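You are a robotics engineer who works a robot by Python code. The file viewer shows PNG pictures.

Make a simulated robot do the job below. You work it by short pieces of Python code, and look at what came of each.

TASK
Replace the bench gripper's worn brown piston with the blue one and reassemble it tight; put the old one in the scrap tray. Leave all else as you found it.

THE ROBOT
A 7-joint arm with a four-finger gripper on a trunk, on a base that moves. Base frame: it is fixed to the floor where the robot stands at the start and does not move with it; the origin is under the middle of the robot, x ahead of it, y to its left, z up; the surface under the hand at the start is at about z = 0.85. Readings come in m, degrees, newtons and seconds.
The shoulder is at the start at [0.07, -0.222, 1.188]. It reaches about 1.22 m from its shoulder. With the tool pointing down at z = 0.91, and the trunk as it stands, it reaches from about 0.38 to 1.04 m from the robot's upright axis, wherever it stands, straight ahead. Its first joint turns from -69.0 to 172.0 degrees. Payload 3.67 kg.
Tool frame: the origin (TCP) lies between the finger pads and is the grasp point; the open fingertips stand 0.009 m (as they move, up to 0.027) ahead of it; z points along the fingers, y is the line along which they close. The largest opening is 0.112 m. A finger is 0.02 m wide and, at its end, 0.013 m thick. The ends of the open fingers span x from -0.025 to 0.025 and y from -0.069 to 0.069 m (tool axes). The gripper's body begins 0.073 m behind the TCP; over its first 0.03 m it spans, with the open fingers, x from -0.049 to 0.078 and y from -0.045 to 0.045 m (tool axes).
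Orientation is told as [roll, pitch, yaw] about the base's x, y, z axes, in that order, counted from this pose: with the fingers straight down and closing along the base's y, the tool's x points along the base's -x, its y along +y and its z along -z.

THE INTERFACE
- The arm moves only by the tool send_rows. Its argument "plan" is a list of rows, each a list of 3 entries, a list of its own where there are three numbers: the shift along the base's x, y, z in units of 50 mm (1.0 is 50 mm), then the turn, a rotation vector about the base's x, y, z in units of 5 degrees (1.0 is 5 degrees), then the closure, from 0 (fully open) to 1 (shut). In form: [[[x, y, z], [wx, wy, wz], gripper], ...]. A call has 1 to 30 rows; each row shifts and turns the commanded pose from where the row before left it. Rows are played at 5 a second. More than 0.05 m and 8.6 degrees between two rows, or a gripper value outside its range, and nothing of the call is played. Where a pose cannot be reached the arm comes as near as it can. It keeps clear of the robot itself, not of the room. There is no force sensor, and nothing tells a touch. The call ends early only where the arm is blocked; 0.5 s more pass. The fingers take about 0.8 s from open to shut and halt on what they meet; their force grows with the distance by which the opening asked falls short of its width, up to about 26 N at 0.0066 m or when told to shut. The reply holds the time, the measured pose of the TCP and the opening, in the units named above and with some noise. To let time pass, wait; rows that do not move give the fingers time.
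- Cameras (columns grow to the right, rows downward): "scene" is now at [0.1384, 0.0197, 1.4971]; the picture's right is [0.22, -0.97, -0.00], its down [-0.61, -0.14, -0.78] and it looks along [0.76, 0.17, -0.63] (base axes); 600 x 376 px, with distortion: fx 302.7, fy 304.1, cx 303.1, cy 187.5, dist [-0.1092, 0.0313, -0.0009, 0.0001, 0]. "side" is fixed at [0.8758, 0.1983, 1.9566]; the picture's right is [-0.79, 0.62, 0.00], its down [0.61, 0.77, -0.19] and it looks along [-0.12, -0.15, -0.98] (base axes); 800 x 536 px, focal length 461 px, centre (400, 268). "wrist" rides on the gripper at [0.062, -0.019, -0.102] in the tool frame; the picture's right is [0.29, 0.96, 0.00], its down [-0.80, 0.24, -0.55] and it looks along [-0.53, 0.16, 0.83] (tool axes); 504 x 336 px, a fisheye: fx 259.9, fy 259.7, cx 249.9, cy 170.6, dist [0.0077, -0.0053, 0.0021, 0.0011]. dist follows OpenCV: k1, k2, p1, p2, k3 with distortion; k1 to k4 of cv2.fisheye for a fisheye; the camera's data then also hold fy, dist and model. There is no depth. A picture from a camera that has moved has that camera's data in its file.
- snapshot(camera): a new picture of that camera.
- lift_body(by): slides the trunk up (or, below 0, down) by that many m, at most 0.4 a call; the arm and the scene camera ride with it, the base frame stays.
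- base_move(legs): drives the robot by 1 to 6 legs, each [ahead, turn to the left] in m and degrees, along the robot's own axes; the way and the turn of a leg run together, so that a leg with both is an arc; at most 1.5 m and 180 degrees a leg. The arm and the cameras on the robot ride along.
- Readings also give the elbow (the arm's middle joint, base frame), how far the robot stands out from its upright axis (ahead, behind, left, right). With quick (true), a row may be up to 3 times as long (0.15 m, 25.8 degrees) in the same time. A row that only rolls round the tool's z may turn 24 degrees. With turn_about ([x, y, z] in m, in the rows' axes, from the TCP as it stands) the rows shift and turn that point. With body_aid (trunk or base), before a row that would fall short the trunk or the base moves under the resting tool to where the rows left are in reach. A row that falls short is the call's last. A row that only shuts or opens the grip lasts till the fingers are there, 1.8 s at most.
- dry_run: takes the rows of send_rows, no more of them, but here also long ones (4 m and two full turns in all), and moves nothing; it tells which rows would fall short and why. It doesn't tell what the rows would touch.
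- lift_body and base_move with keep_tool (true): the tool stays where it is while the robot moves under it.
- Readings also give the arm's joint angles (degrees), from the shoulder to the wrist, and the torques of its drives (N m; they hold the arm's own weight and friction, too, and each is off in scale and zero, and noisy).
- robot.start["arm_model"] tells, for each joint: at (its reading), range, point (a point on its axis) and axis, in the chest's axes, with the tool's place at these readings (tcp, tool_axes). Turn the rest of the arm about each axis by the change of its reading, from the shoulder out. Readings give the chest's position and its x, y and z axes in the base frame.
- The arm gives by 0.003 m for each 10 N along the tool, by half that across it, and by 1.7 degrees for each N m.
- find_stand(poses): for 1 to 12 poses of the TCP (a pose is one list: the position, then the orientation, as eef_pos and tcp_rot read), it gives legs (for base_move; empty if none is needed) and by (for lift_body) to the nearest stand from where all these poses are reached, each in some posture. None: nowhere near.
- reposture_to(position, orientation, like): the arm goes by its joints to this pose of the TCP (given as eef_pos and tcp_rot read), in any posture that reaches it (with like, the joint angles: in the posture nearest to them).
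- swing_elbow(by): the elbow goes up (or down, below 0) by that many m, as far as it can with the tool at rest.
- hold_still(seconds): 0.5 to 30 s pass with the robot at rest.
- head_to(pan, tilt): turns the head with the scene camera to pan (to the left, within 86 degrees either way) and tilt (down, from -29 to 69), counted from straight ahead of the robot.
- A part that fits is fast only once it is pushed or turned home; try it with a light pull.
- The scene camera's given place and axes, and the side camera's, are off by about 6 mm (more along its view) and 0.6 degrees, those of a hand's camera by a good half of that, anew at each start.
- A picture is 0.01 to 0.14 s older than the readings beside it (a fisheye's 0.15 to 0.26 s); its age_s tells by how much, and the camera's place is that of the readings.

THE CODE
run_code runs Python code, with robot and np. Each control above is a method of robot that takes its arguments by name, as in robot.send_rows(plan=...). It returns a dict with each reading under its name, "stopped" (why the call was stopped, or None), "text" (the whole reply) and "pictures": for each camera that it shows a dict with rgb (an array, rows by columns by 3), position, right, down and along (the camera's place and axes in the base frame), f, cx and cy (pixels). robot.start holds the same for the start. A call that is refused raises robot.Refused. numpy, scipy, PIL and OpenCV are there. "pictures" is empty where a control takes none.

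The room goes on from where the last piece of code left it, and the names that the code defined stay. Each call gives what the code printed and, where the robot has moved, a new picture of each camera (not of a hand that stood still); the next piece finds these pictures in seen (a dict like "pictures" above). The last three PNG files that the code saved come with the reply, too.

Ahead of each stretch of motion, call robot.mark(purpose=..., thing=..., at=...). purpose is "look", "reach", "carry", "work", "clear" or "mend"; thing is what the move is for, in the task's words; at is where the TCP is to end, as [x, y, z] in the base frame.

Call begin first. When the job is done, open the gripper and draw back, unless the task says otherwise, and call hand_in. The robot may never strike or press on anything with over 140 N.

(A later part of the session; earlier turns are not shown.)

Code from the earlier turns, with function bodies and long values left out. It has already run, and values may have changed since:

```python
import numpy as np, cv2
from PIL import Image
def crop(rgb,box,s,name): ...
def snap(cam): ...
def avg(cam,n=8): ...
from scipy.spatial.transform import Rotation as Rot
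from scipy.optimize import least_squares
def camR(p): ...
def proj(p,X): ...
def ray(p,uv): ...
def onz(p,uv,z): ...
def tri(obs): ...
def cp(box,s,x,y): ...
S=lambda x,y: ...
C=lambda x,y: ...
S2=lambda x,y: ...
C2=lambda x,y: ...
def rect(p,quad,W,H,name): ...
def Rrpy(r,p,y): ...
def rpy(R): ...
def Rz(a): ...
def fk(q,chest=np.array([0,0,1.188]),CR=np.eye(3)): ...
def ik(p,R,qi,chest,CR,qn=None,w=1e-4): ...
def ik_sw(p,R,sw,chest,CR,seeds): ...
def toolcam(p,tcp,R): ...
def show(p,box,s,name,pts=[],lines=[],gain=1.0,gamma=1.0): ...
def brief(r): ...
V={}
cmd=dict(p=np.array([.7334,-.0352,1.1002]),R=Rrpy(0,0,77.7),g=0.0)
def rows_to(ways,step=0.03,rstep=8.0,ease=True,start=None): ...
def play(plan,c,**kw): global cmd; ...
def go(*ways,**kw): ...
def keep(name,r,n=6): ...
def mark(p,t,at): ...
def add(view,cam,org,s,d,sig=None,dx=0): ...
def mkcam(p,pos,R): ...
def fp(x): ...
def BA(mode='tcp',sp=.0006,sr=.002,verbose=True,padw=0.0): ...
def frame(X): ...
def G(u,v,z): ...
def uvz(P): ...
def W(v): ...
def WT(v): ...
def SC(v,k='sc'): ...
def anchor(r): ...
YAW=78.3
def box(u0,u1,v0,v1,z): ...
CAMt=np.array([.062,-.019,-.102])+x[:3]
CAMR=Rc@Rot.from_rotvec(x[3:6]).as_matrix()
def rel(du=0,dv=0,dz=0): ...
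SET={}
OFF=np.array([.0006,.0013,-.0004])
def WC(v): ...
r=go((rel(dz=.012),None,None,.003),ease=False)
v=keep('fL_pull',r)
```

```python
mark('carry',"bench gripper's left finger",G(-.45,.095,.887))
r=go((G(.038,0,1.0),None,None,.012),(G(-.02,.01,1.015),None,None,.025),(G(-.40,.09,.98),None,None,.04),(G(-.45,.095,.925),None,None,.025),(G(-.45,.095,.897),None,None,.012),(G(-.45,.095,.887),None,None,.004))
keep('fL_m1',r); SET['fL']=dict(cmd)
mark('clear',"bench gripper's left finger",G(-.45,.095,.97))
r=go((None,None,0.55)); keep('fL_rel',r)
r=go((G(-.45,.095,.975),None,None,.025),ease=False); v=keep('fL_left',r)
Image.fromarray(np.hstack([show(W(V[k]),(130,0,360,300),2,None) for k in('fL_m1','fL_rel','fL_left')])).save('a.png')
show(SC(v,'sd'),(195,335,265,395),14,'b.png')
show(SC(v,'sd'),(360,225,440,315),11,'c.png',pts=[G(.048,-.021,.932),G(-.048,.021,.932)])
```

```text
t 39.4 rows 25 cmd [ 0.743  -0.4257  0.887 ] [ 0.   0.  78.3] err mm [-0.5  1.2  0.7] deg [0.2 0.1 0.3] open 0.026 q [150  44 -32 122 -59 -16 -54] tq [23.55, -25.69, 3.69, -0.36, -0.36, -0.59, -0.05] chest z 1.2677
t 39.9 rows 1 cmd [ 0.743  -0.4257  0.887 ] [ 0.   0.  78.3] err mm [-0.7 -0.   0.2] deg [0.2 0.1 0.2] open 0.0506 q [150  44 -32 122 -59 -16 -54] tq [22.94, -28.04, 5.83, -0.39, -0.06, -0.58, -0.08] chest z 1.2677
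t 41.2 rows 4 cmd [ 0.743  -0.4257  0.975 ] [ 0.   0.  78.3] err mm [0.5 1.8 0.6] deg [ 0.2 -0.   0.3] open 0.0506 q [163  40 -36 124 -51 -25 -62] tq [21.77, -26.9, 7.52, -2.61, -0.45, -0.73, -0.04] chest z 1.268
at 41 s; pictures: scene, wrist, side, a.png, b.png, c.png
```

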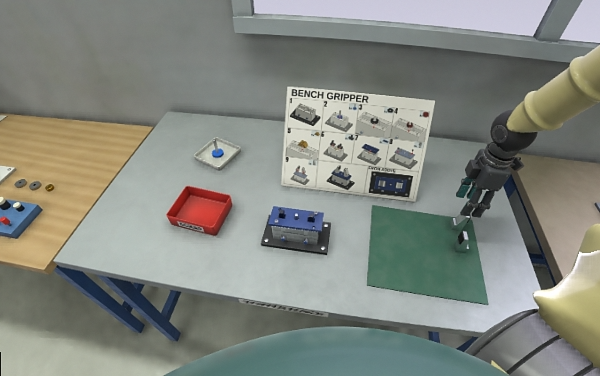

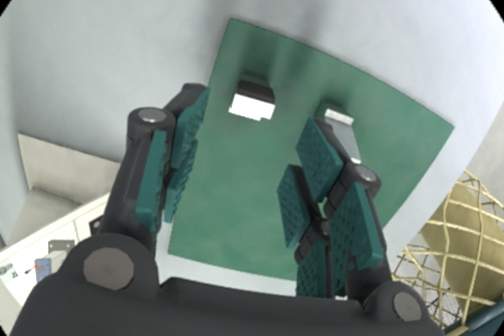

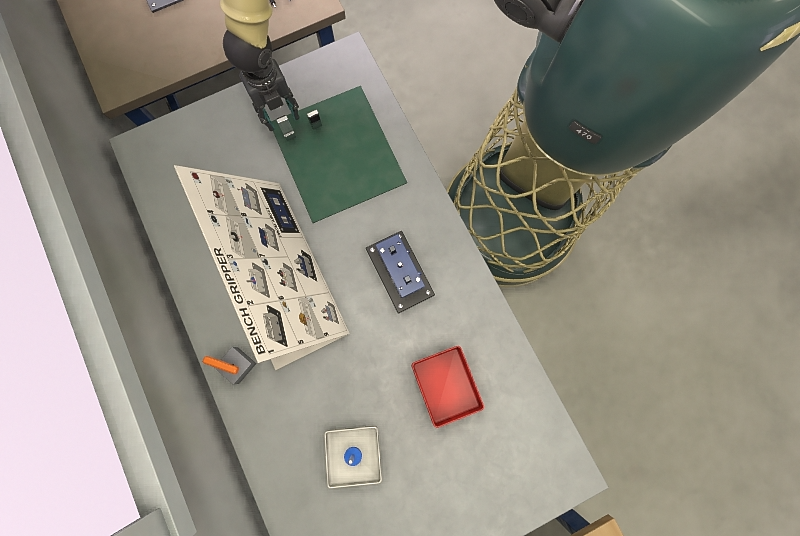

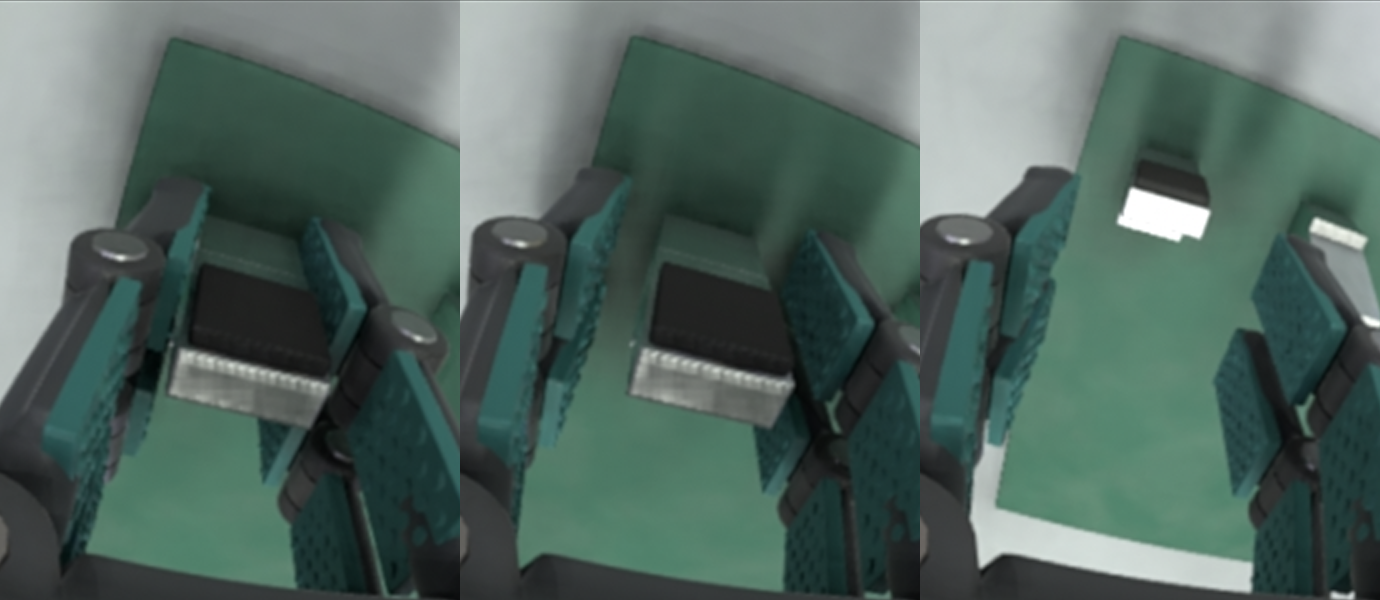

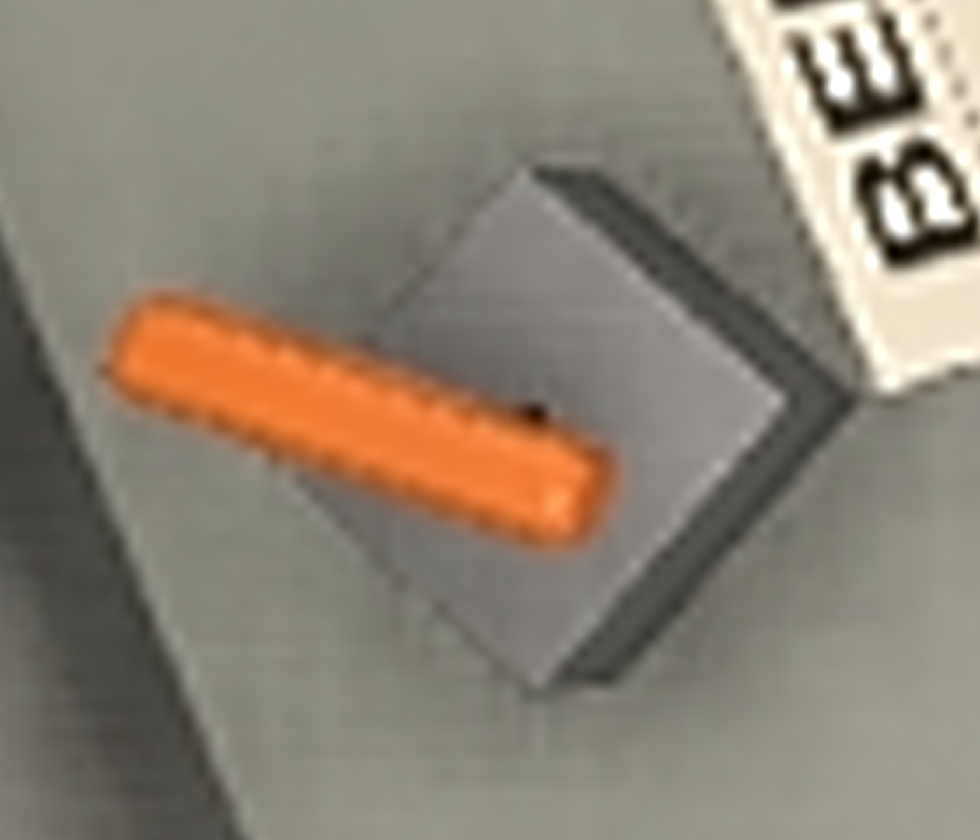

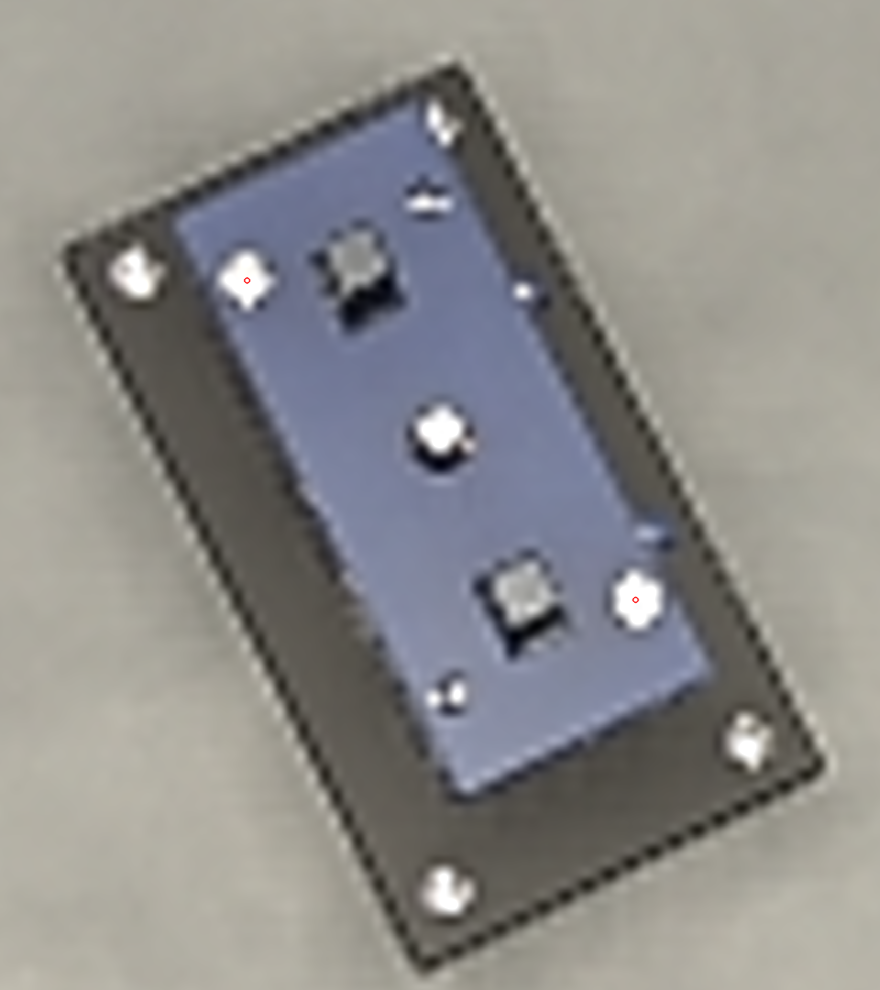

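```python
cs=SC(v,'sd'); K=lambda x,y:cp((195,335),14,x,y)
b=[onz(cs,K(*a),.849) for a in[(600,170),(858,400),(612,685)]]; print(b)
for z in(.87,.88,.89): print(z,[onz(cs,K(*a),z) for a in[(528,168),(785,400),(535,688)]])
cen=(b[0]+b[2])/2; print(cen)
for z in(.94,.96,.98,1.0): 
    e1,e2=onz(cs,K(115,345),z),onz(cs,K(605,500),z); print(z,(e1+e2)/2,np.linalg.norm(e1-e2),np.degrees(np.arctan2(*(e2-e1)[1::-1])),np.linalg.norm(onz(cs,K(375,355),z)-onz(cs,K(340,470),z)))
sc2=SC(v)
for a,bb in [((257.5,362.5),(287,87)),((174.5,165),(435,99))]:
    print(tri([(cs,a),(sc2,bb)]))
print(onz(cs,(276,369.5),.85),onz(cs,(349,334),.85))
```

```text
[array([ 1.1562, -0.0596,  0.849 ]), array([ 1.1436, -0.0012,  0.849 ]), array([1.2023, 0.0119, 0.849 ])]
0.87 [array([ 1.1601, -0.0623,  0.87  ]), array([ 1.1479, -0.0048,  0.87  ]), array([1.2063, 0.0081, 0.87  ])]
0.88 [array([ 1.1574, -0.0599,  0.88  ]), array([ 1.1454, -0.0029,  0.88  ]), array([1.2032, 0.0098, 0.88  ])]
0.89 [array([ 1.1548, -0.0575,  0.89  ]), array([ 1.1429, -0.0011,  0.89  ]), array([1.2002, 0.0116, 0.89  ])]
[ 1.1793 -0.0239  0.849 ]
0.94 [ 1.1838 -0.0294  0.94  ] 0.080769519730312 125.0461489244592 0.01785031906949217
0.96 [ 1.1777 -0.0249  0.96  ] 0.07918426804268003 125.046148924459 0.017499973437573677
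0.98 [ 1.1716 -0.0204  0.98  ] 0.07759901635504836 125.04614892445905 0.017149627805655182
1.0 [ 1.1655 -0.0159  1.    ] 0.07601376466741648 125.046148924459 0.016799282173736517
(array([1.0776, 0.047 , 1.1074]), [array([0.12, 0.11]), array([ 0.1 , -0.03])])
(array([ 0.988 , -0.3628,  1.1153]), [array([-0.16, -0.25]), array([-0.19,  0.08])])
[1.1144 0.0404 0.85  ] [0.9301 0.08   0.85  ]
at 41 s; pictures: none, as the robot has not moved
```

```python
show(sc2,(215,0,330,130),8,'a.png')
show(cs,(60,400,300,536),5,'b.png')
KEY=np.array([1.1795,-.0245,.957])
ways=[(G(-.40,.07,1.05),None,None,.03),([.92,-.16,1.19],100,None,.04),([1.12,-.04,1.19],125,None,.04),([1.1795,-.0245,1.13],125,None,.03),([1.1795,-.0245,1.04],125,None,.025)]
plan,c=rows_to(ways); print(len(plan),robot.dry_run(plan=plan[:30])['text'])
```

```text
27 every row is in reach
at 41 s; pictures: scene, wrist, side, a.png, b.png
```

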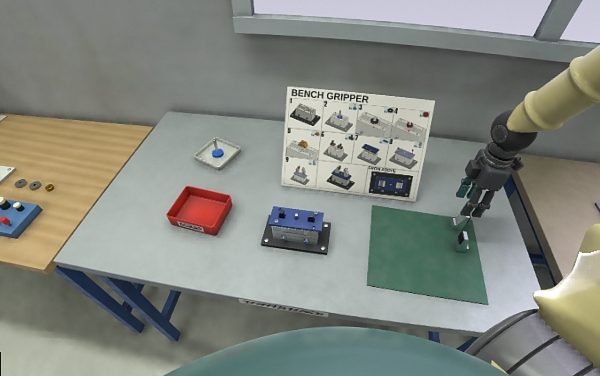

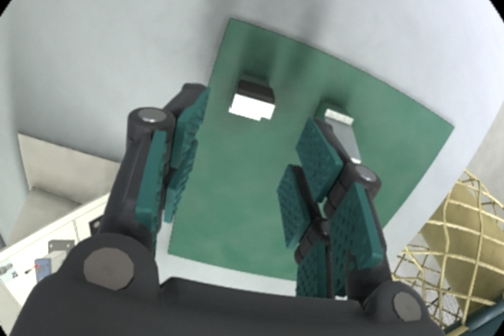

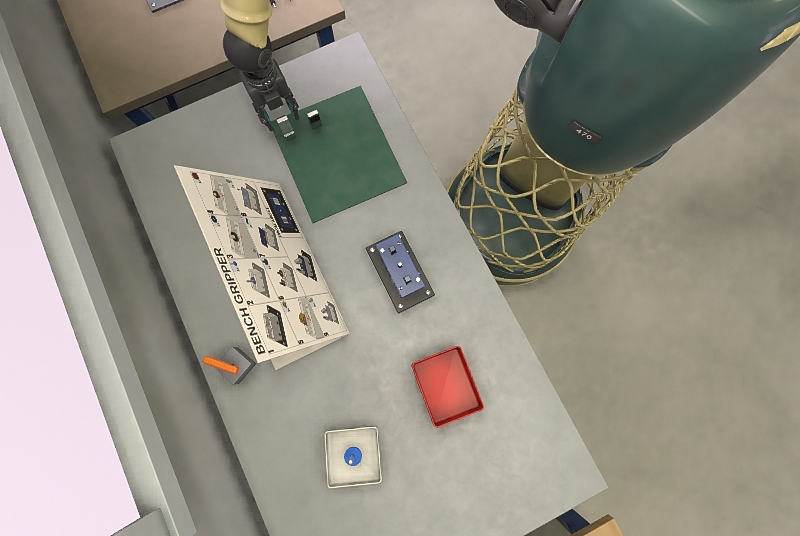

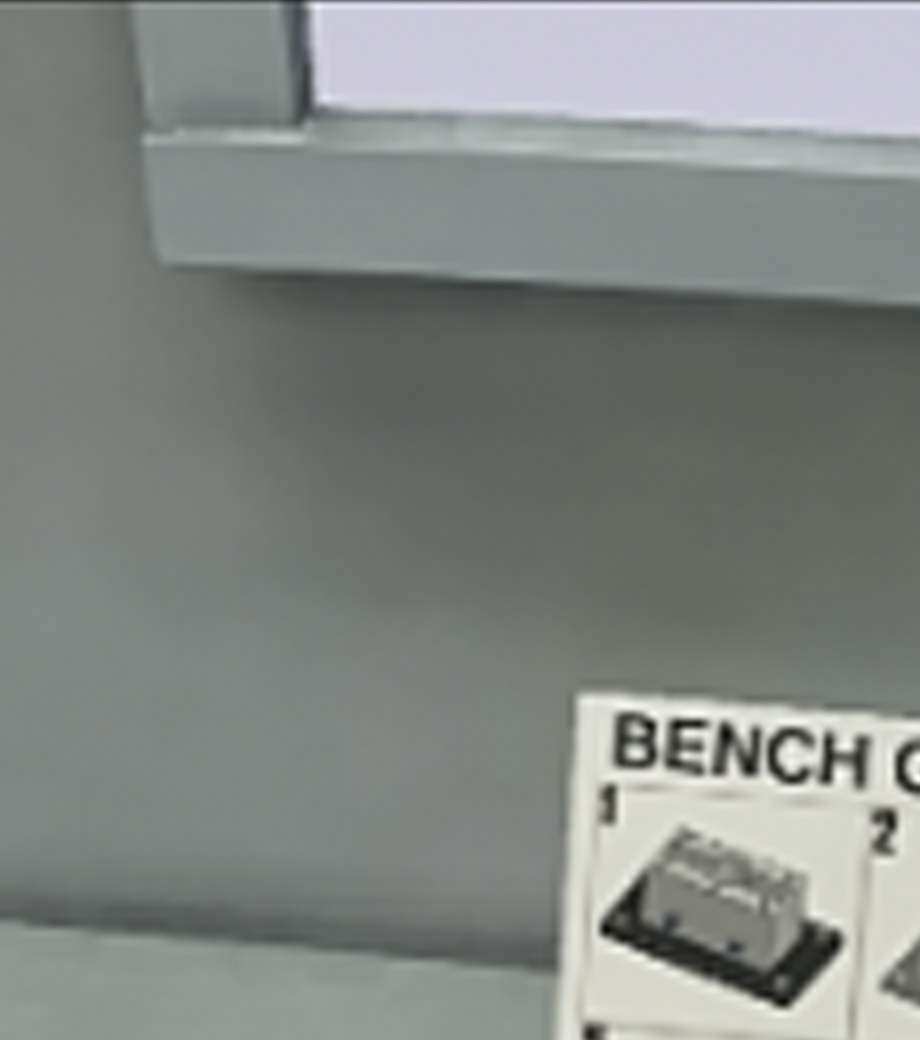

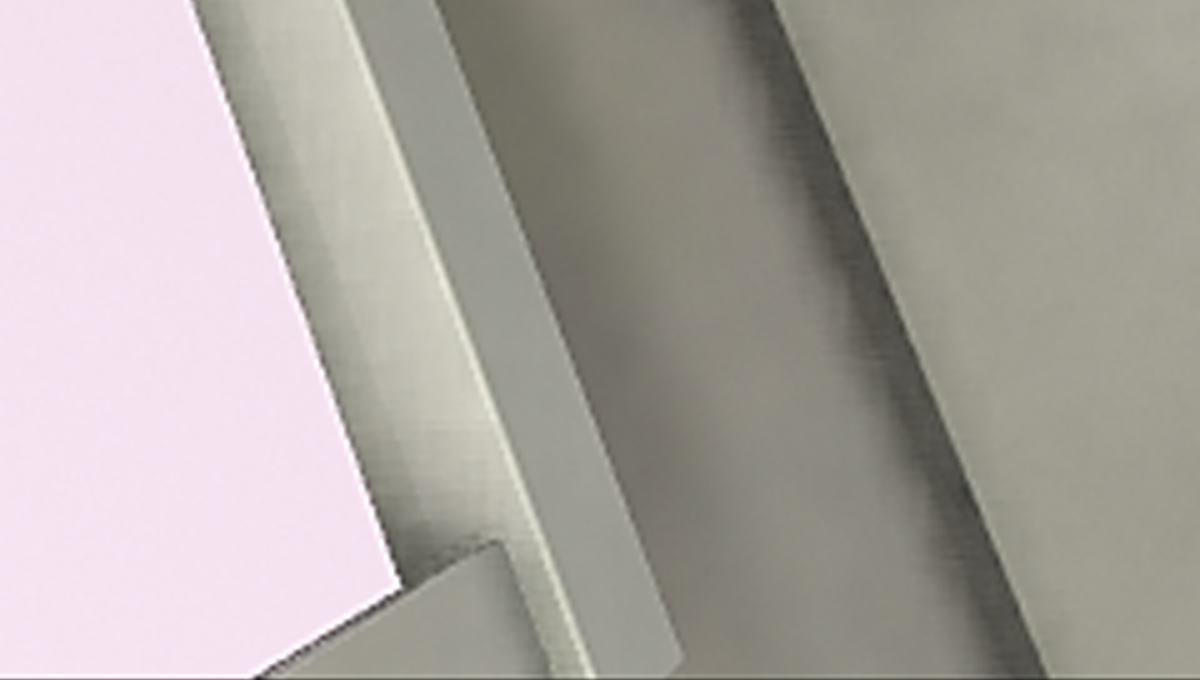

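```python
A=lambda x,y:cp((215,0),8,x,y); B=lambda x,y:cp((60,400),5,x,y)
for n,a,b in[('sill bottom corner',A(160,265),B(683,658)),('pane corner',A(313,108),B(402,587)),('jamb corner',A(298,127),B(498,540))]:
    P_,e=tri([(sc2,a),(cs,b)]); print(n,P_,uvz(P_),e)
print('table back',uvz(onz(cs,B(900,290),.85)),'key',uvz(KEY),'board',uvz([1.0776,.047,1.1074]),uvz([.988,-.3628,1.1153]),uvz([1.1144,.0404,.85]))
```

```text
sill bottom corner [1.2717 0.2108 1.1966] [0.2806 0.4834 1.1966] [array([-0.16,  0.03]), array([-0.25, -0.22])]
pane corner [1.2987 0.1458 1.2455] [0.2224 0.5229 1.2455] [array([ 0.04, -0.01]), array([0.08, 0.07])]
jamb corner [1.27   0.1507 1.2472] [0.2214 0.4939 1.2472] [array([-0.46,  0.12]), array([-0.75, -0.68])]
table back [0.224  0.5154 0.85  ] key [0.0315 0.4409 0.957 ] board [0.0808 0.3266 1.1074] [-0.3387  0.3221  1.1153] [0.0818 0.3639 0.85  ]
at 41 s; pictures: none, as the robot has not moved
```

```python
mark('reach','T-handle hex key',KEY)
ways=[(G(-.36,.075,1.02),60,None,.035),(G(.09,.12,1.025),-25,0.6,.042),(G(.19,.25,1.02),-55,None,.04),(G(.18,.37,1.015),-78,None,.035),(G(.145,.41,1.012),-85,None,.02)]
plan,c=rows_to(ways); print(len(plan),robot.dry_run(plan=plan[:30])['text'])
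if len(plan)<=30:
    r=play(plan,c); v=keep('k1',r); print(r['elbow'])
    show(W(v),(0,0,504,336),3,'a.png',pts=[KEY,[1.1795,-.0245,.884]])
```

```text
28 every row is in reach
t 47.3 rows 28 cmd [1.1723 0.0929 1.012 ] [  0.   0. -85.] err mm [-0.   1.2  1.2] deg [ 0.2 -0.3  0.3] open 0.0448 q [112  -7 -18  53  22 -62  91] tq [58.92, 3.72, -5.77, -8.53, -0.59, -0.55, -0.03] chest z 1.2675
[0.7341, 0.03, 1.4281]
at 47 s; pictures: scene, wrist, side, a.png
```

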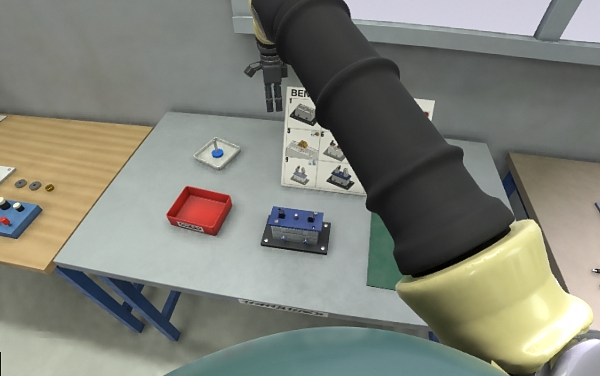

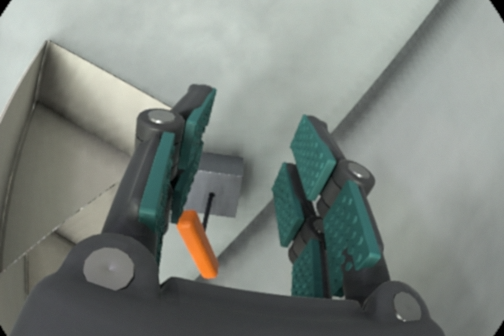

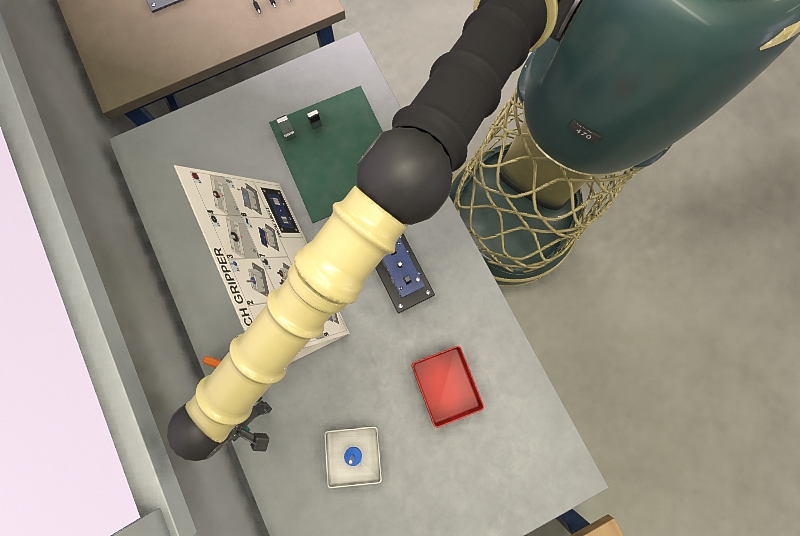

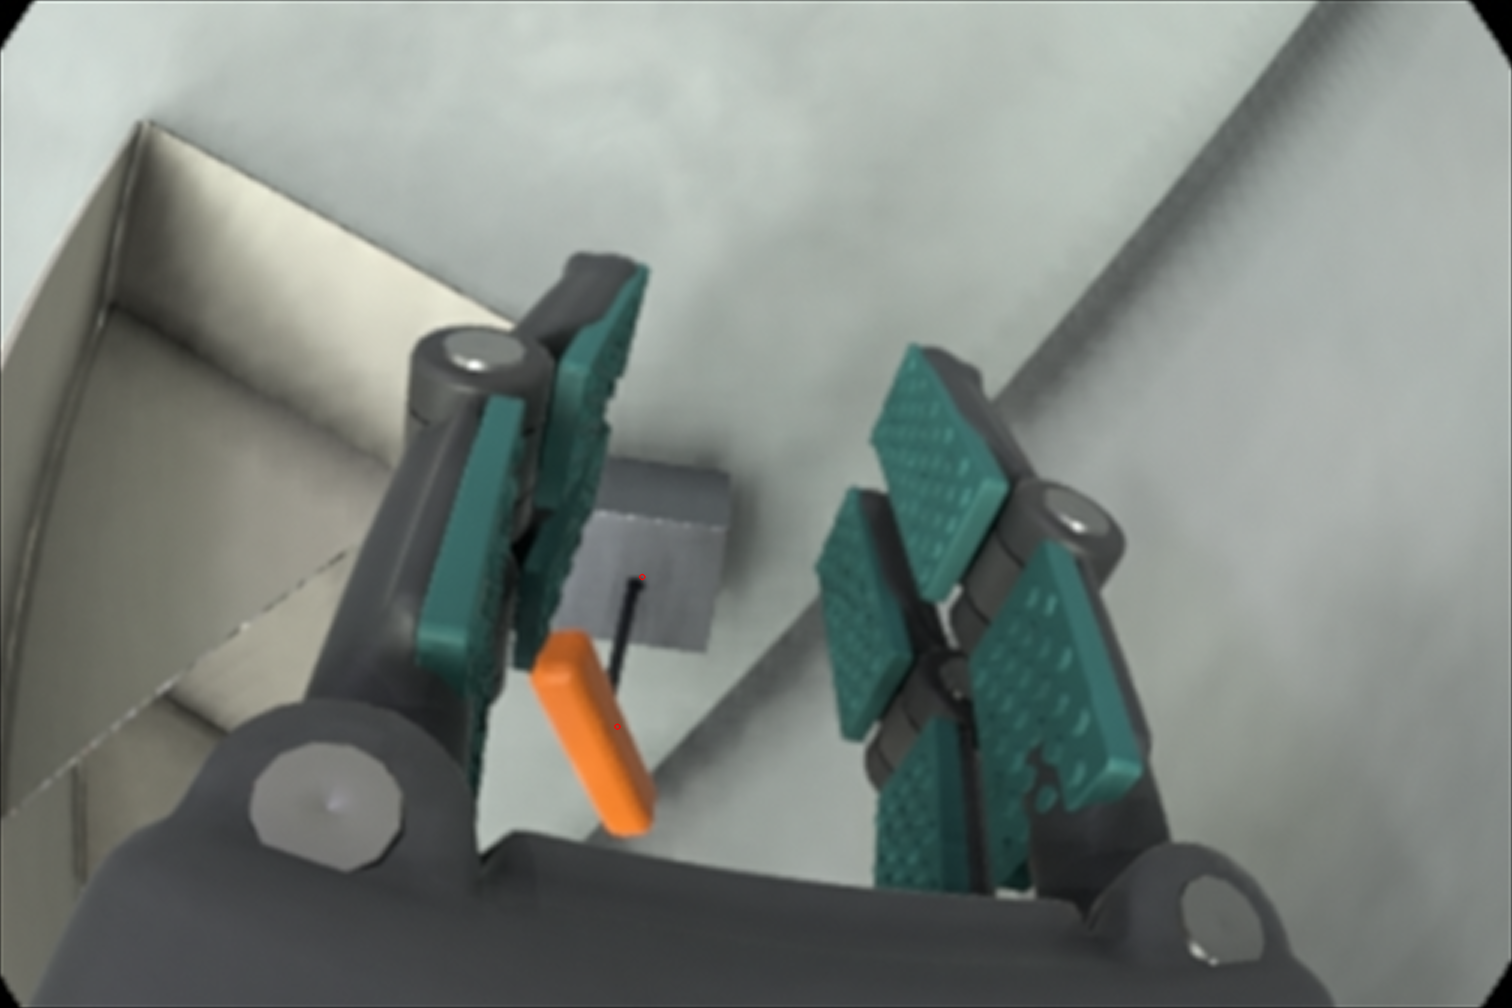

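```python
cw=W(v)
show(cw,(165,140,265,290),8,'a.png')
rr=v['r']; pf,Rf,pts=fk(np.array(rr['joint angles']),np.array(rr['chest position']),np.array(rr['chest axes']).T)
wb=np.array(rr['eef_pos'])+[0,0,.2215]
circ=lambda c,rad,n=24,e1=np.array([1.,0,0]),e2=np.array([0,1.,0]):[np.array(c)+rad*(np.cos(t)*e1+np.sin(t)*e2) for t in np.linspace(0,2*np.pi,n+1)]
def sphere_outline(cam,c,rad):
    d=c-cam['position']; d/=np.linalg.norm(d); e1=np.cross(d,[0,1,0]); e1/=np.linalg.norm(e1); return circ(c,rad,24,e1,np.cross(d,e1))
cs=SC(v,'sd')
T=np.array(rr['eef_pos']); R=Rrpy(*rr['tcp_rot'])
show(cs,(140,370,300,490),7,'b.png',lines=[sphere_outline(cs,wb,.043),[G(-.1,.4834,1.1966),G(.28,.4834,1.1966)],[G(-.1,.4834,1.2455),G(.28,.4834,1.2455)]],pts=[T+R@[.086,-.019,-.115],T+R@CAMt])
```

```text
at 47 s; pictures: a.png, b.png
```

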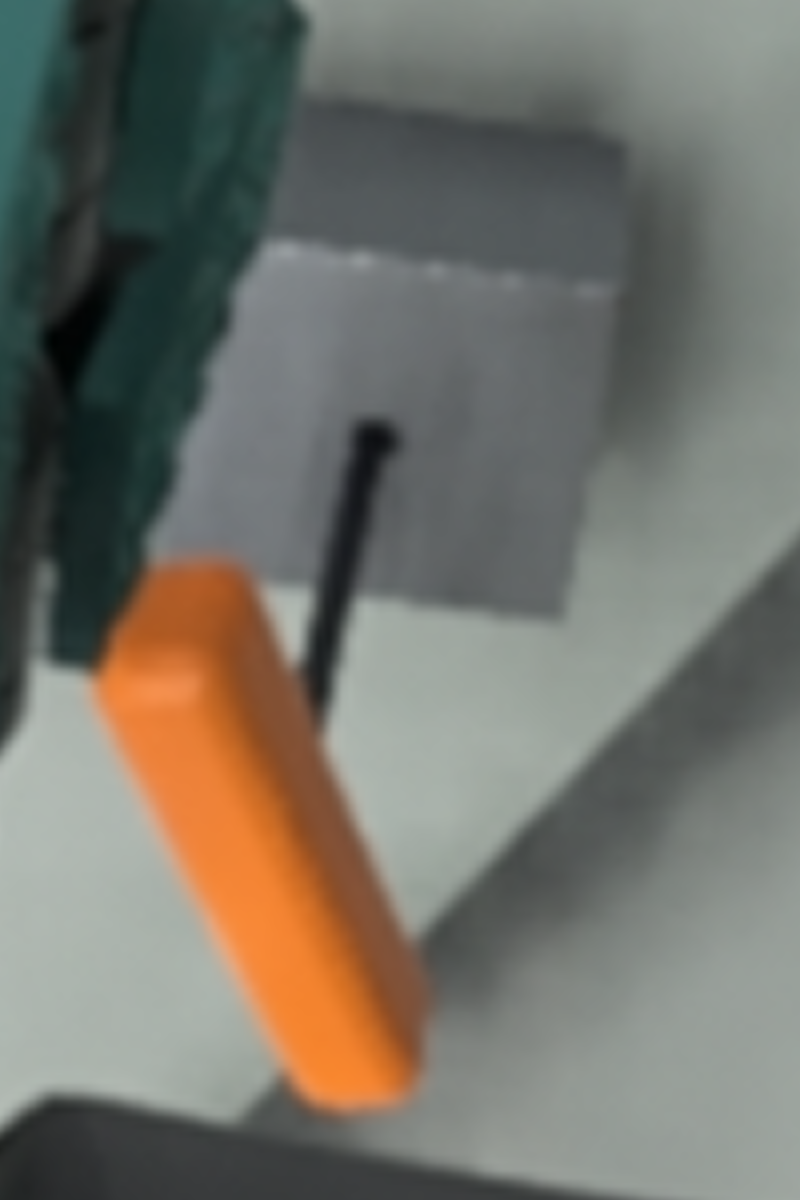

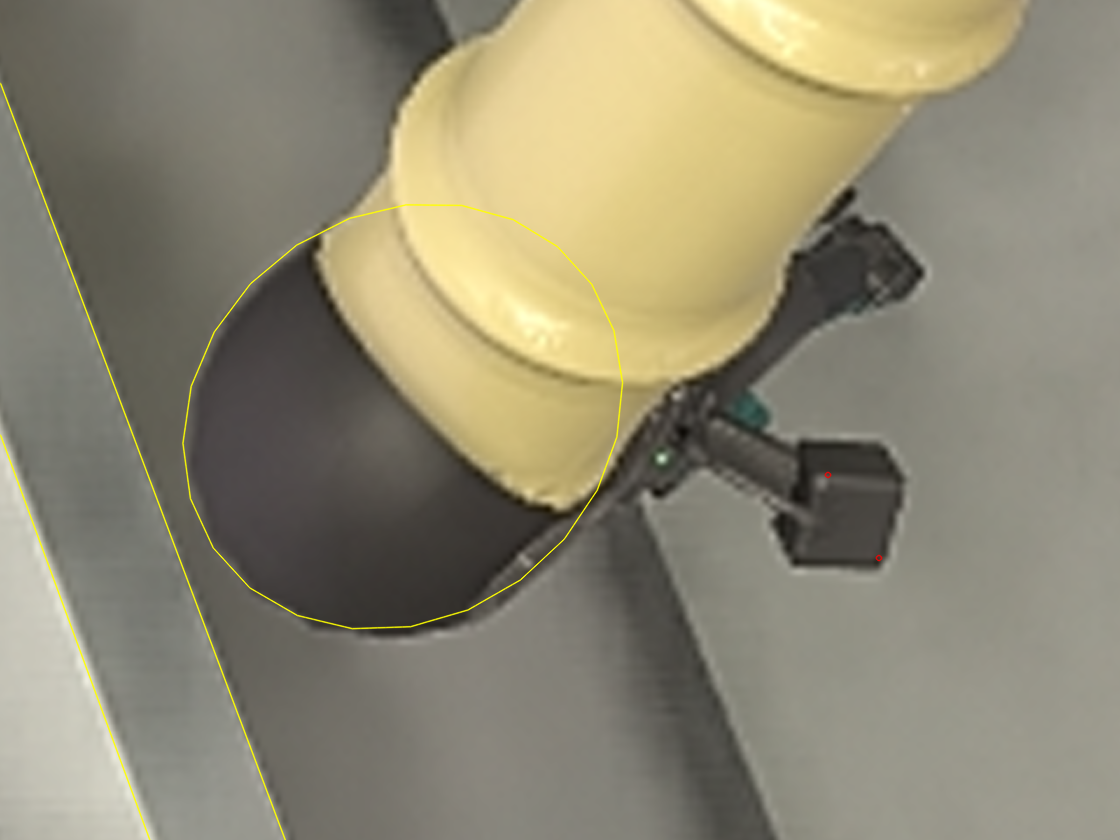

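```python
from scipy.spatial import ConvexHull
from scipy import ndimage as ndi
def contour_pts(score,box,level,up=4):
    x0,y0,x1,y1=box
    s=cv2.resize(score[y0:y1,x0:x1].astype(np.float32),None,fx=up,fy=up,interpolation=cv2.INTER_CUBIC)
    m=(s>level).astype(np.uint8); cs_,_=cv2.findContours(m,cv2.RETR_EXTERNAL,cv2.CHAIN_APPROX_NONE)
    c=max(cs_,key=cv2.contourArea)[:,0,:].astype(float)
    d=np.roll(c,-3,0)-np.roll(c,3,0); n=np.c_[-d[:,1],d[:,0]]; n/=np.maximum(np.linalg.norm(n,axis=1),1e-9)[:,None]
    c=c+0.5*n
    return (c[::up]+.5)/up-.5+[x0,y0]
def orange(rgb):
    f=rgb.astype(float); return (f[...,0]-f[...,2])
def fib(n):
    i=np.arange(n)+.5; z=1-2*i/n; t=np.pi*(1+5**.5)*i; return np.c_[np.sqrt(1-z*z)*np.cos(t),np.sqrt(1-z*z)*np.sin(t),z]
SPH=np.r_[fib(150),np.eye(3),-np.eye(3)]
def rbox(L,Wd,H,rad):
    h=np.array([L,Wd,H])/2-rad
    P_=np.sign(SPH+1e-9)*h+SPH*rad
    return np.r_[P_,np.sign(SPH-1e-9)*h+SPH*rad]
def hull_sd(cam,P3,uv):
    # signed distance (px) of image points to the silhouette of a convex body, in an undistorted view
    d=P3-cam['position']; c=d.mean(0); c/=np.linalg.norm(c); e1=np.cross(c,[.3,.5,.2]); e1/=np.linalg.norm(e1); e2=np.cross(c,e1)
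    a=np.c_[d@e1,d@e2]/(d@c)[:,None]; b=np.c_[uv@e1,uv@e2]/(uv@c)[:,None]
    eq=ConvexHull(a).equations
    return (b@eq[:,:2].T+eq[:,2]).max(1)*cam['f']
def rays(cam,uvs): return np.array([ray(cam,a) for a in uvs])
sd0=SC(V['fL_left'],'sd')
KO=[(sd0,contour_pts(orange(sd0['rgb']),(195,345,250,385),100)),(cw,contour_pts(orange(cw['rgb']),(170,200,230,285),70))]
def fitkey(KO,x0,free=None):
    RY=[rays(c,u) for c,u in KO]
    def body(x): return x[:3]+rbox(*x[6:10])@(Rz(x[3])@Rot.from_euler('xy',x[4:6],degrees=True).as_matrix()).T
    def f(x): return np.concatenate([hull_sd(c,body(x),ry) for (c,u),ry in zip(KO,RY)]+[x[4:6]/3])
    s=least_squares(f,x0,x_scale=[1e-3]*3+[1]*3+[1e-3]*4,loss='soft_l1',f_scale=.3,diff_step=None); print(s.x,np.sqrt(np.mean(s.fun**2))); return s.x
kx=fitkey(KO,np.r_[KEY,125,0,0,.08,.016,.018,.004]); print(uvz(kx[:3]))
print('hole',tri([(sd0,K(530,425)),(cw,cp((165,140),8,376,440))]))
print('corner',tri([(sd0,K(535,688)),(cw,cp((165,140),8,616,293))]),tri([(sd0,K(612,685)),(cw,cp((165,140),8,627,147))]))
print('board front bottom',uvz(onz(cw,cp((0,0),3,143,122),.85)))
```

```text
[  1.1738  -0.0217   0.9679 121.7162   2.8198   0.8158   0.0725   0.0136   0.019    0.0034] 0.4389363406023568
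[0.033  0.4347 0.9679]
hole (array([ 1.1774, -0.023 ,  0.8914]), [array([-0.07,  0.03]), array([-0.11, -0.09])])
corner (array([1.1991, 0.0121, 0.8925]), [array([ 0.15, -0.07]), array([0.28, 0.2 ])]) (array([1.1993, 0.0135, 0.858 ]), [array([ 0.15, -0.06]), array([0.23, 0.19])])
board front bottom [0.079  0.1762 0.85  ]
at 47 s; pictures: none, as the robot has not moved
```

```python
r=go((G(.085,.425,1.012),-64,0.65,.02),(G(.045,.428,1.012),-58,None,.015)); v=keep('k2',r); print(r['elbow'])
cw2=W(v)
show(cw2,(150,60,350,290),5,'a.png',pts=[kx[:3],[1.1774,-.023,.8914],[1.1795,-.0245,.884]])
```

```text
t 49.4 rows 9 cmd [ 1.1697 -0.0086  1.012 ] [  0.   0. -58.] err mm [ 0.  -0.3  0.4] deg [ 0.1 -0.2  0.3] open 0.0387 q [116   1 -14  60  15 -57  60] tq [54.9, 1.98, -2.9, -8.63, -0.36, -0.78, -0.04] chest z 1.2675
[0.7462, -0.0372, 1.4637]
at 49 s; pictures: scene, wrist, side, a.png
```

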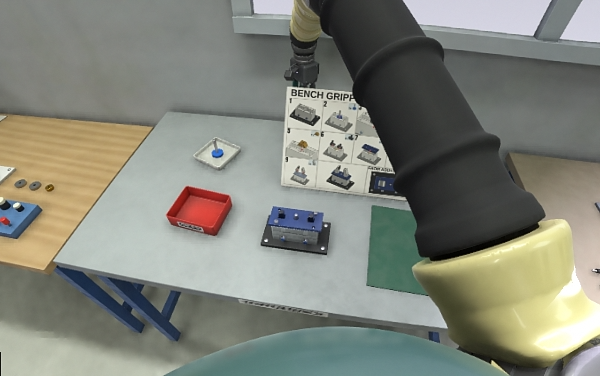

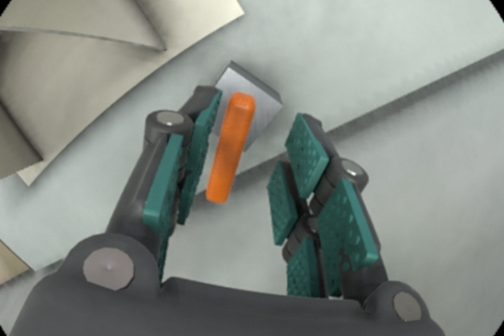

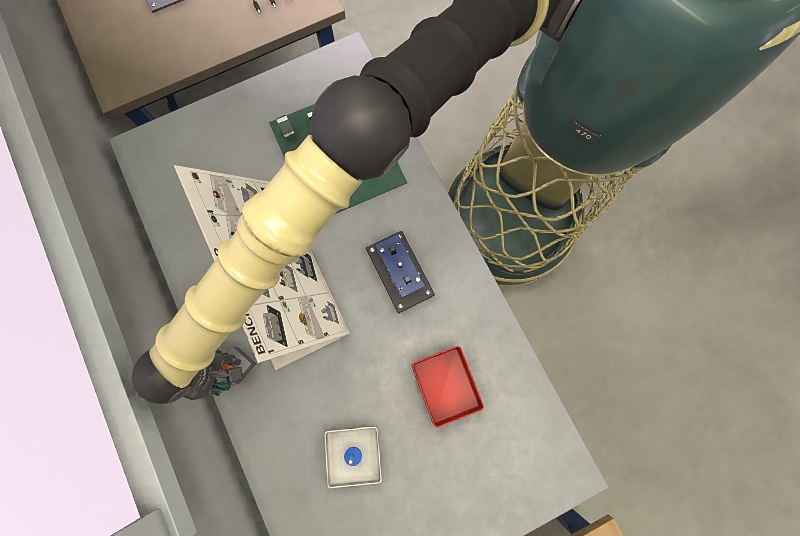

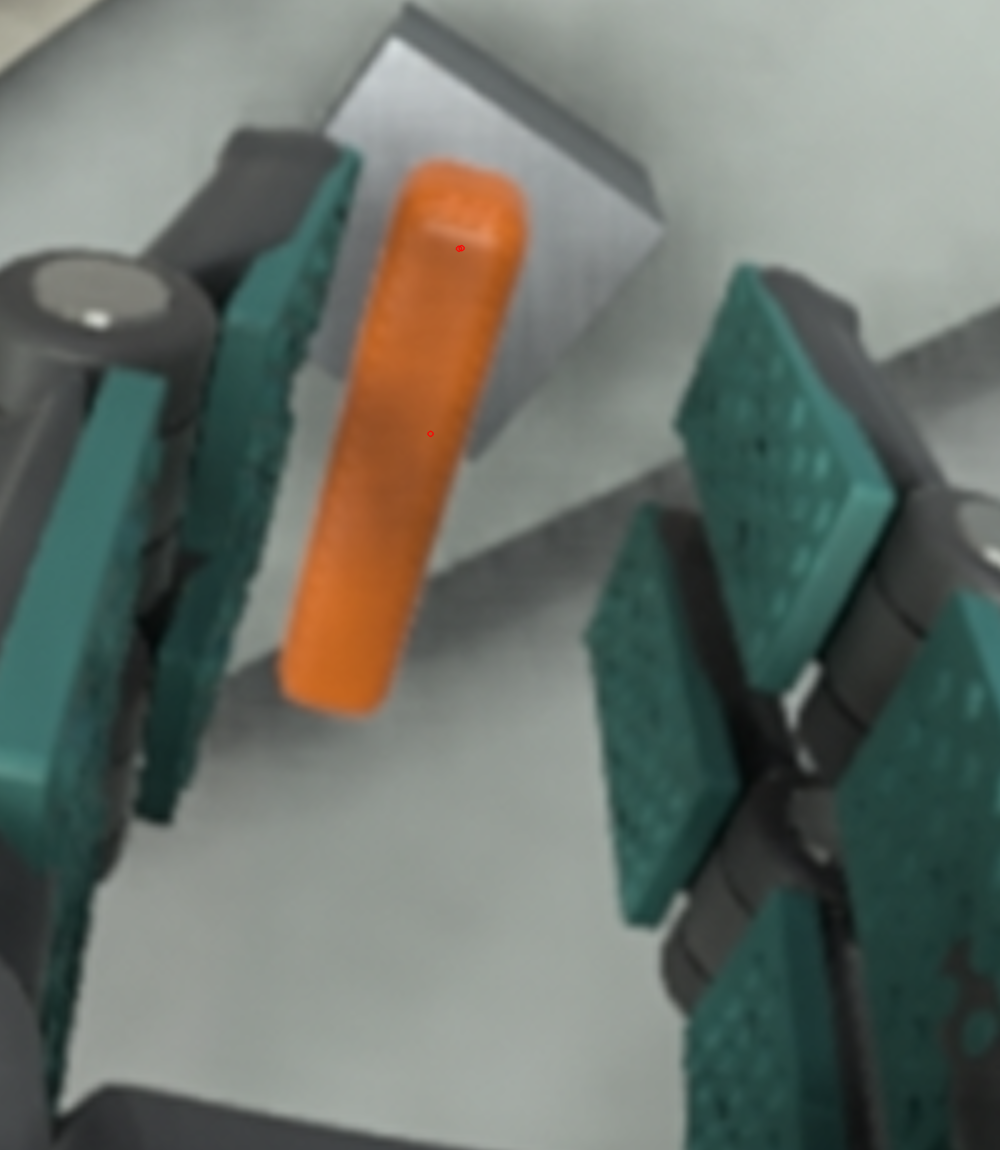

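```python
KO2=[KO[1],(cw2,contour_pts(orange(cw2['rgb']),(195,80,270,215),70))]
kx=fitkey(KO2,kx); print(uvz(kx[:3]))
kx3=fitkey(KO2+[KO[0]],kx)
Q=lambda x,y:cp((150,60),5,x,y); Q1=lambda x,y:cp((165,140),8,x,y)
c1=tri([(cw2,Q(664,228)),(cw,Q1(616,293))]); c2=tri([(cw2,Q(473,462)),(cw,Q1(565,619))]); c3=tri([(cw2,Q(643,165)),(cw,Q1(627,147))]); print(c1,c2,c3,sep='\n')
zt=(c1[0][2]+c2[0][2])/2
c0=onz(cw2,Q(394,36),zt); print(c0,'centre',(c0+c2[0])/2,'hole',onz(cw,Q1(376,440),zt),'shaft at hole',onz(cw,Q1(370,445),zt))
HOLE=onz(cw,Q1(374,440),zt)
Rk=Rz(kx[3])@Rot.from_euler('xy',kx[4:6],degrees=True).as_matrix(); print('axis',Rk[:,2],(kx[:3]-HOLE)/np.linalg.norm(kx[:3]-HOLE))
```

```text
[  1.1751  -0.03     0.9615 122.4763   2.2413   2.5134   0.0758   0.015    0.0193   0.0043] 0.4185328531023139
[0.0252 0.4376 0.9615]
[  1.1751  -0.0299   0.9617 122.4795   1.7036   2.6266   0.0759   0.0151   0.0191   0.0045] 0.8418033029675995
(array([1.2009, 0.0058, 0.8826]), [array([0.  , 0.01]), array([-0., -0.])])
(array([ 1.2155, -0.0538,  0.8811]), [array([-0.03, -0.07]), array([0.05, 0.04])])
(array([1.201 , 0.0063, 0.8442]), [array([0.32, 0.62]), array([-0.49, -0.38])])
[ 1.1425 -0.0073  0.8819] centre [ 1.179  -0.0306  0.8815] hole [ 1.1787 -0.0307  0.8819] shaft at hole [ 1.1782 -0.0319  0.8819]
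axis [0.0095 0.058  0.9983] [-0.0423  0.0106  0.9991]
at 49 s; pictures: none, as the robot has not moved
```

```python
ax=np.array([-.043,.014,1.]); ax/=np.linalg.norm(ax)
def lean(ax,yaw):
    rv=np.cross([0,0,1.],ax); return Rot.from_rotvec(rv/np.linalg.norm(rv)*np.arcsin(np.linalg.norm(rv))).as_matrix()@Rrpy(0,0,yaw)
RK=lean(ax,-57.5); KC=np.array([1.1751,-.030,.9625])
r=go((KC+ax*.042,RK,None,.012),(KC+ax*.008,None,None,.012)); v=keep('k3',r)
cw3=W(v)
KO3=KO2+[(cw3,contour_pts(orange(cw3['rgb']),(190,60,300,240),70))]
show(cw3,(150,40,350,290),4,'a.png',pts=[KC])
kx=fitkey(KO3,kx)
T=np.array(r['eef_pos']); R=Rrpy(*r['tcp_rot']); print('handle in tool',R.T@(kx[:3]-T))
```

```text
t 51.0 rows 6 cmd [ 1.1748 -0.0299  0.9705] [  1.6  -2.  -57.5] err mm [-0.9  1.1  0.5] deg [ 0.1 -0.1  0.1] open 0.0387 q [114   2 -14  61  14 -52  59] tq [56.58, 2.52, -5.54, -8.74, -0.21, -0.41, -0.01] chest z 1.2675
[  1.1742  -0.027    0.9637 122.1097   0.9329  -0.4056   0.0768   0.0133   0.0182   0.0028] 2.0285622212236123
handle in tool [0.0017 0.001  0.0073]
at 51 s; pictures: scene, wrist, side, a.png
```

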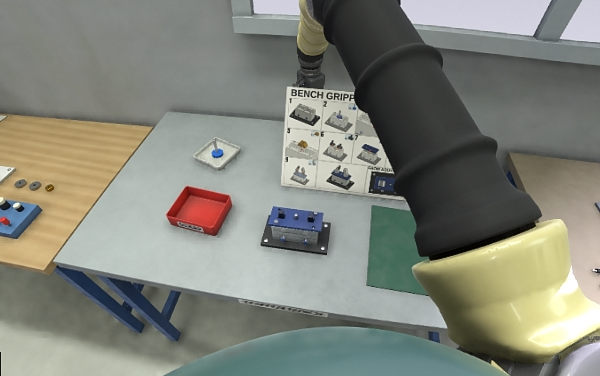

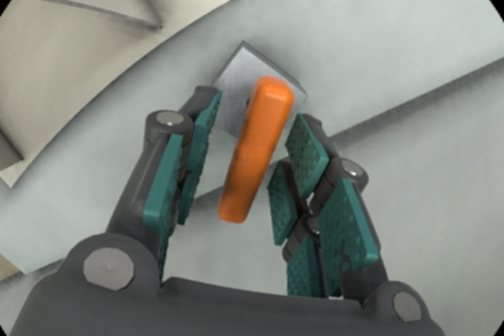

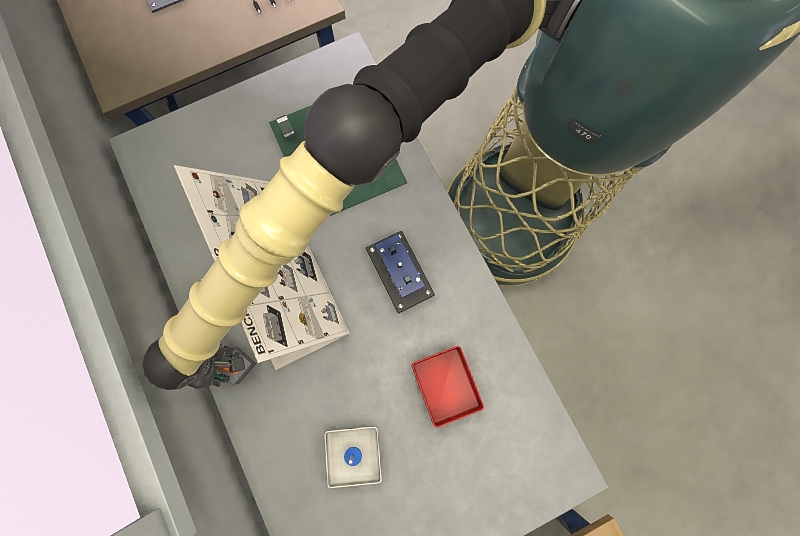

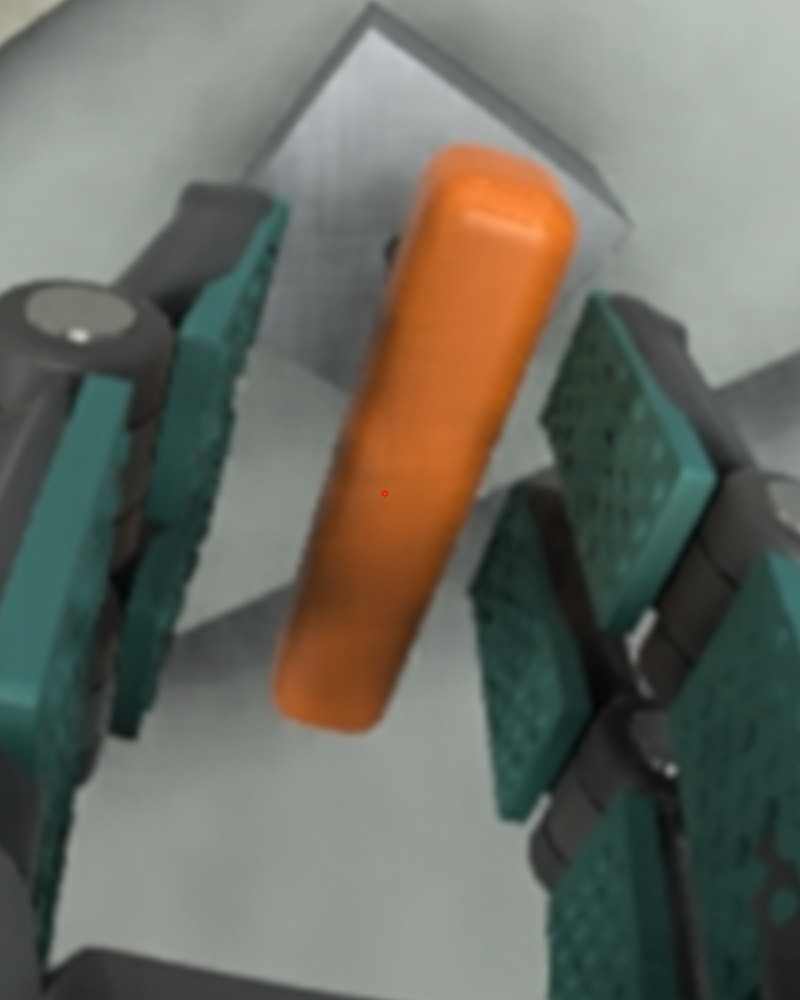

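```python
Q3=lambda x,y:cp((150,40),4,x,y)
print('pred',proj(cw3,[c0,c1[0]]),'seen',Q3(373,24),Q3(634,228))
for a,b,n in[(cw,cw3,'k1k3'),(cw2,cw3,'k2k3')]:
    print(n,tri([(a,Q1(616,293) if a is cw else Q(664,228)),(b,Q3(634,228))]))
print(tri([(cw2,Q(394,36)),(cw3,Q3(373,24))]))
for nm,ko in(('13',[KO3[0],KO3[2]]),('23',KO3[1:]),('3s',[KO3[2],KO[0]])):
    k=fitkey(ko,kx); print(nm,'in tool',R.T@(k[:3]-T))
def fitkey_tool(v,dims,x0,box=(190,50,310,250),level=70,mask=None):
    c=WT(v); u=contour_pts(orange(c['rgb']),box,level)
    if mask is not None: u=u[mask(u)]
    ry=rays(c,u); B_=rbox(*dims)
    def f(x): return np.r_[hull_sd(c,x[:3]+B_@Rot.from_rotvec(x[3:6],degrees=True).as_matrix().T,ry),x[3:6]/2]
    s=least_squares(f,x0,x_scale=[1e-3]*3+[1]*3,loss='soft_l1',f_scale=.3); print(dims,s.x[:3]*1e3,s.x[3:],np.sqrt(np.mean(s.fun**2))); return s.x
for dims in[(.076,.015,.019,.004),(.08,.016,.02,.004),(.072,.014,.018,.004)]: fitkey_tool(v,dims,np.r_[0,0,.008,0,0,0])
for k in('k1','k2','k3'):
    rr=V[k]['r']; R_=Rrpy(*rr['tcp_rot'])
    print(k,(V[k]['w']['position']-np.array(rr['eef_pos'])-R_@np.array([.062,-.019,-.102]))*1e3,V[k]['w']['age_s'])
```

```text
pred [[238.8763  49.9466]
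 [304.1337  98.5766]] seen [242.75  45.5 ] [308.   96.5]
k1k3 (array([1.1996, 0.0092, 0.8876]), [array([-0.18, -0.19]), array([0.13, 0.35])])
k2k3 (array([1.1924, 0.0093, 0.9053]), [array([ 0.06, -1.08]), array([-0.09,  1.36])])
(array([1.1378, 0.0012, 0.9278]), [array([-0.53, -0.91]), array([0.69, 1.23])])
[  1.1735  -0.0253   0.9637 121.9608  -1.4203   0.183    0.0734   0.0133   0.0189   0.0032] 1.4960975977791569
13 in tool [0.0035 0.0013 0.0072]
[  1.1721  -0.0257   0.9721 124.0501   4.8514  -7.2497   0.082    0.0143   0.0132   0.0067] 1.6575693232745767
23 in tool [ 0.0035  0.0002 -0.0012]
[  1.1908  -0.0416   0.9375 126.1109  -2.5051 -15.0861   0.1165   0.0173   0.0174   0.0042] 1.1362403485416546
3s in tool [-0.0187  0.0063  0.0344]
(0.076, 0.015, 0.019, 0.004) [2.3729 1.5621 8.1554] [-5.4731  4.765  -0.2559] 1.5703570044694406
(0.08, 0.016, 0.02, 0.004) [-1.2427  2.8579 15.3707] [-5.5482  2.8967 -0.1293] 1.6036234713396007
(0.072, 0.014, 0.018, 0.004) [5.8661 0.3877 1.416 ] [-5.4106  5.9438 -0.3813] 1.5269935070683687
k1 [ 1.1444 -1.676  -0.1149] 0.221
k2 [-0.6093 -0.2633  0.1669] 0.211
k3 [ 0.787  -2.8224  1.1726] 0.216
at 51 s; pictures: none, as the robot has not moved
```

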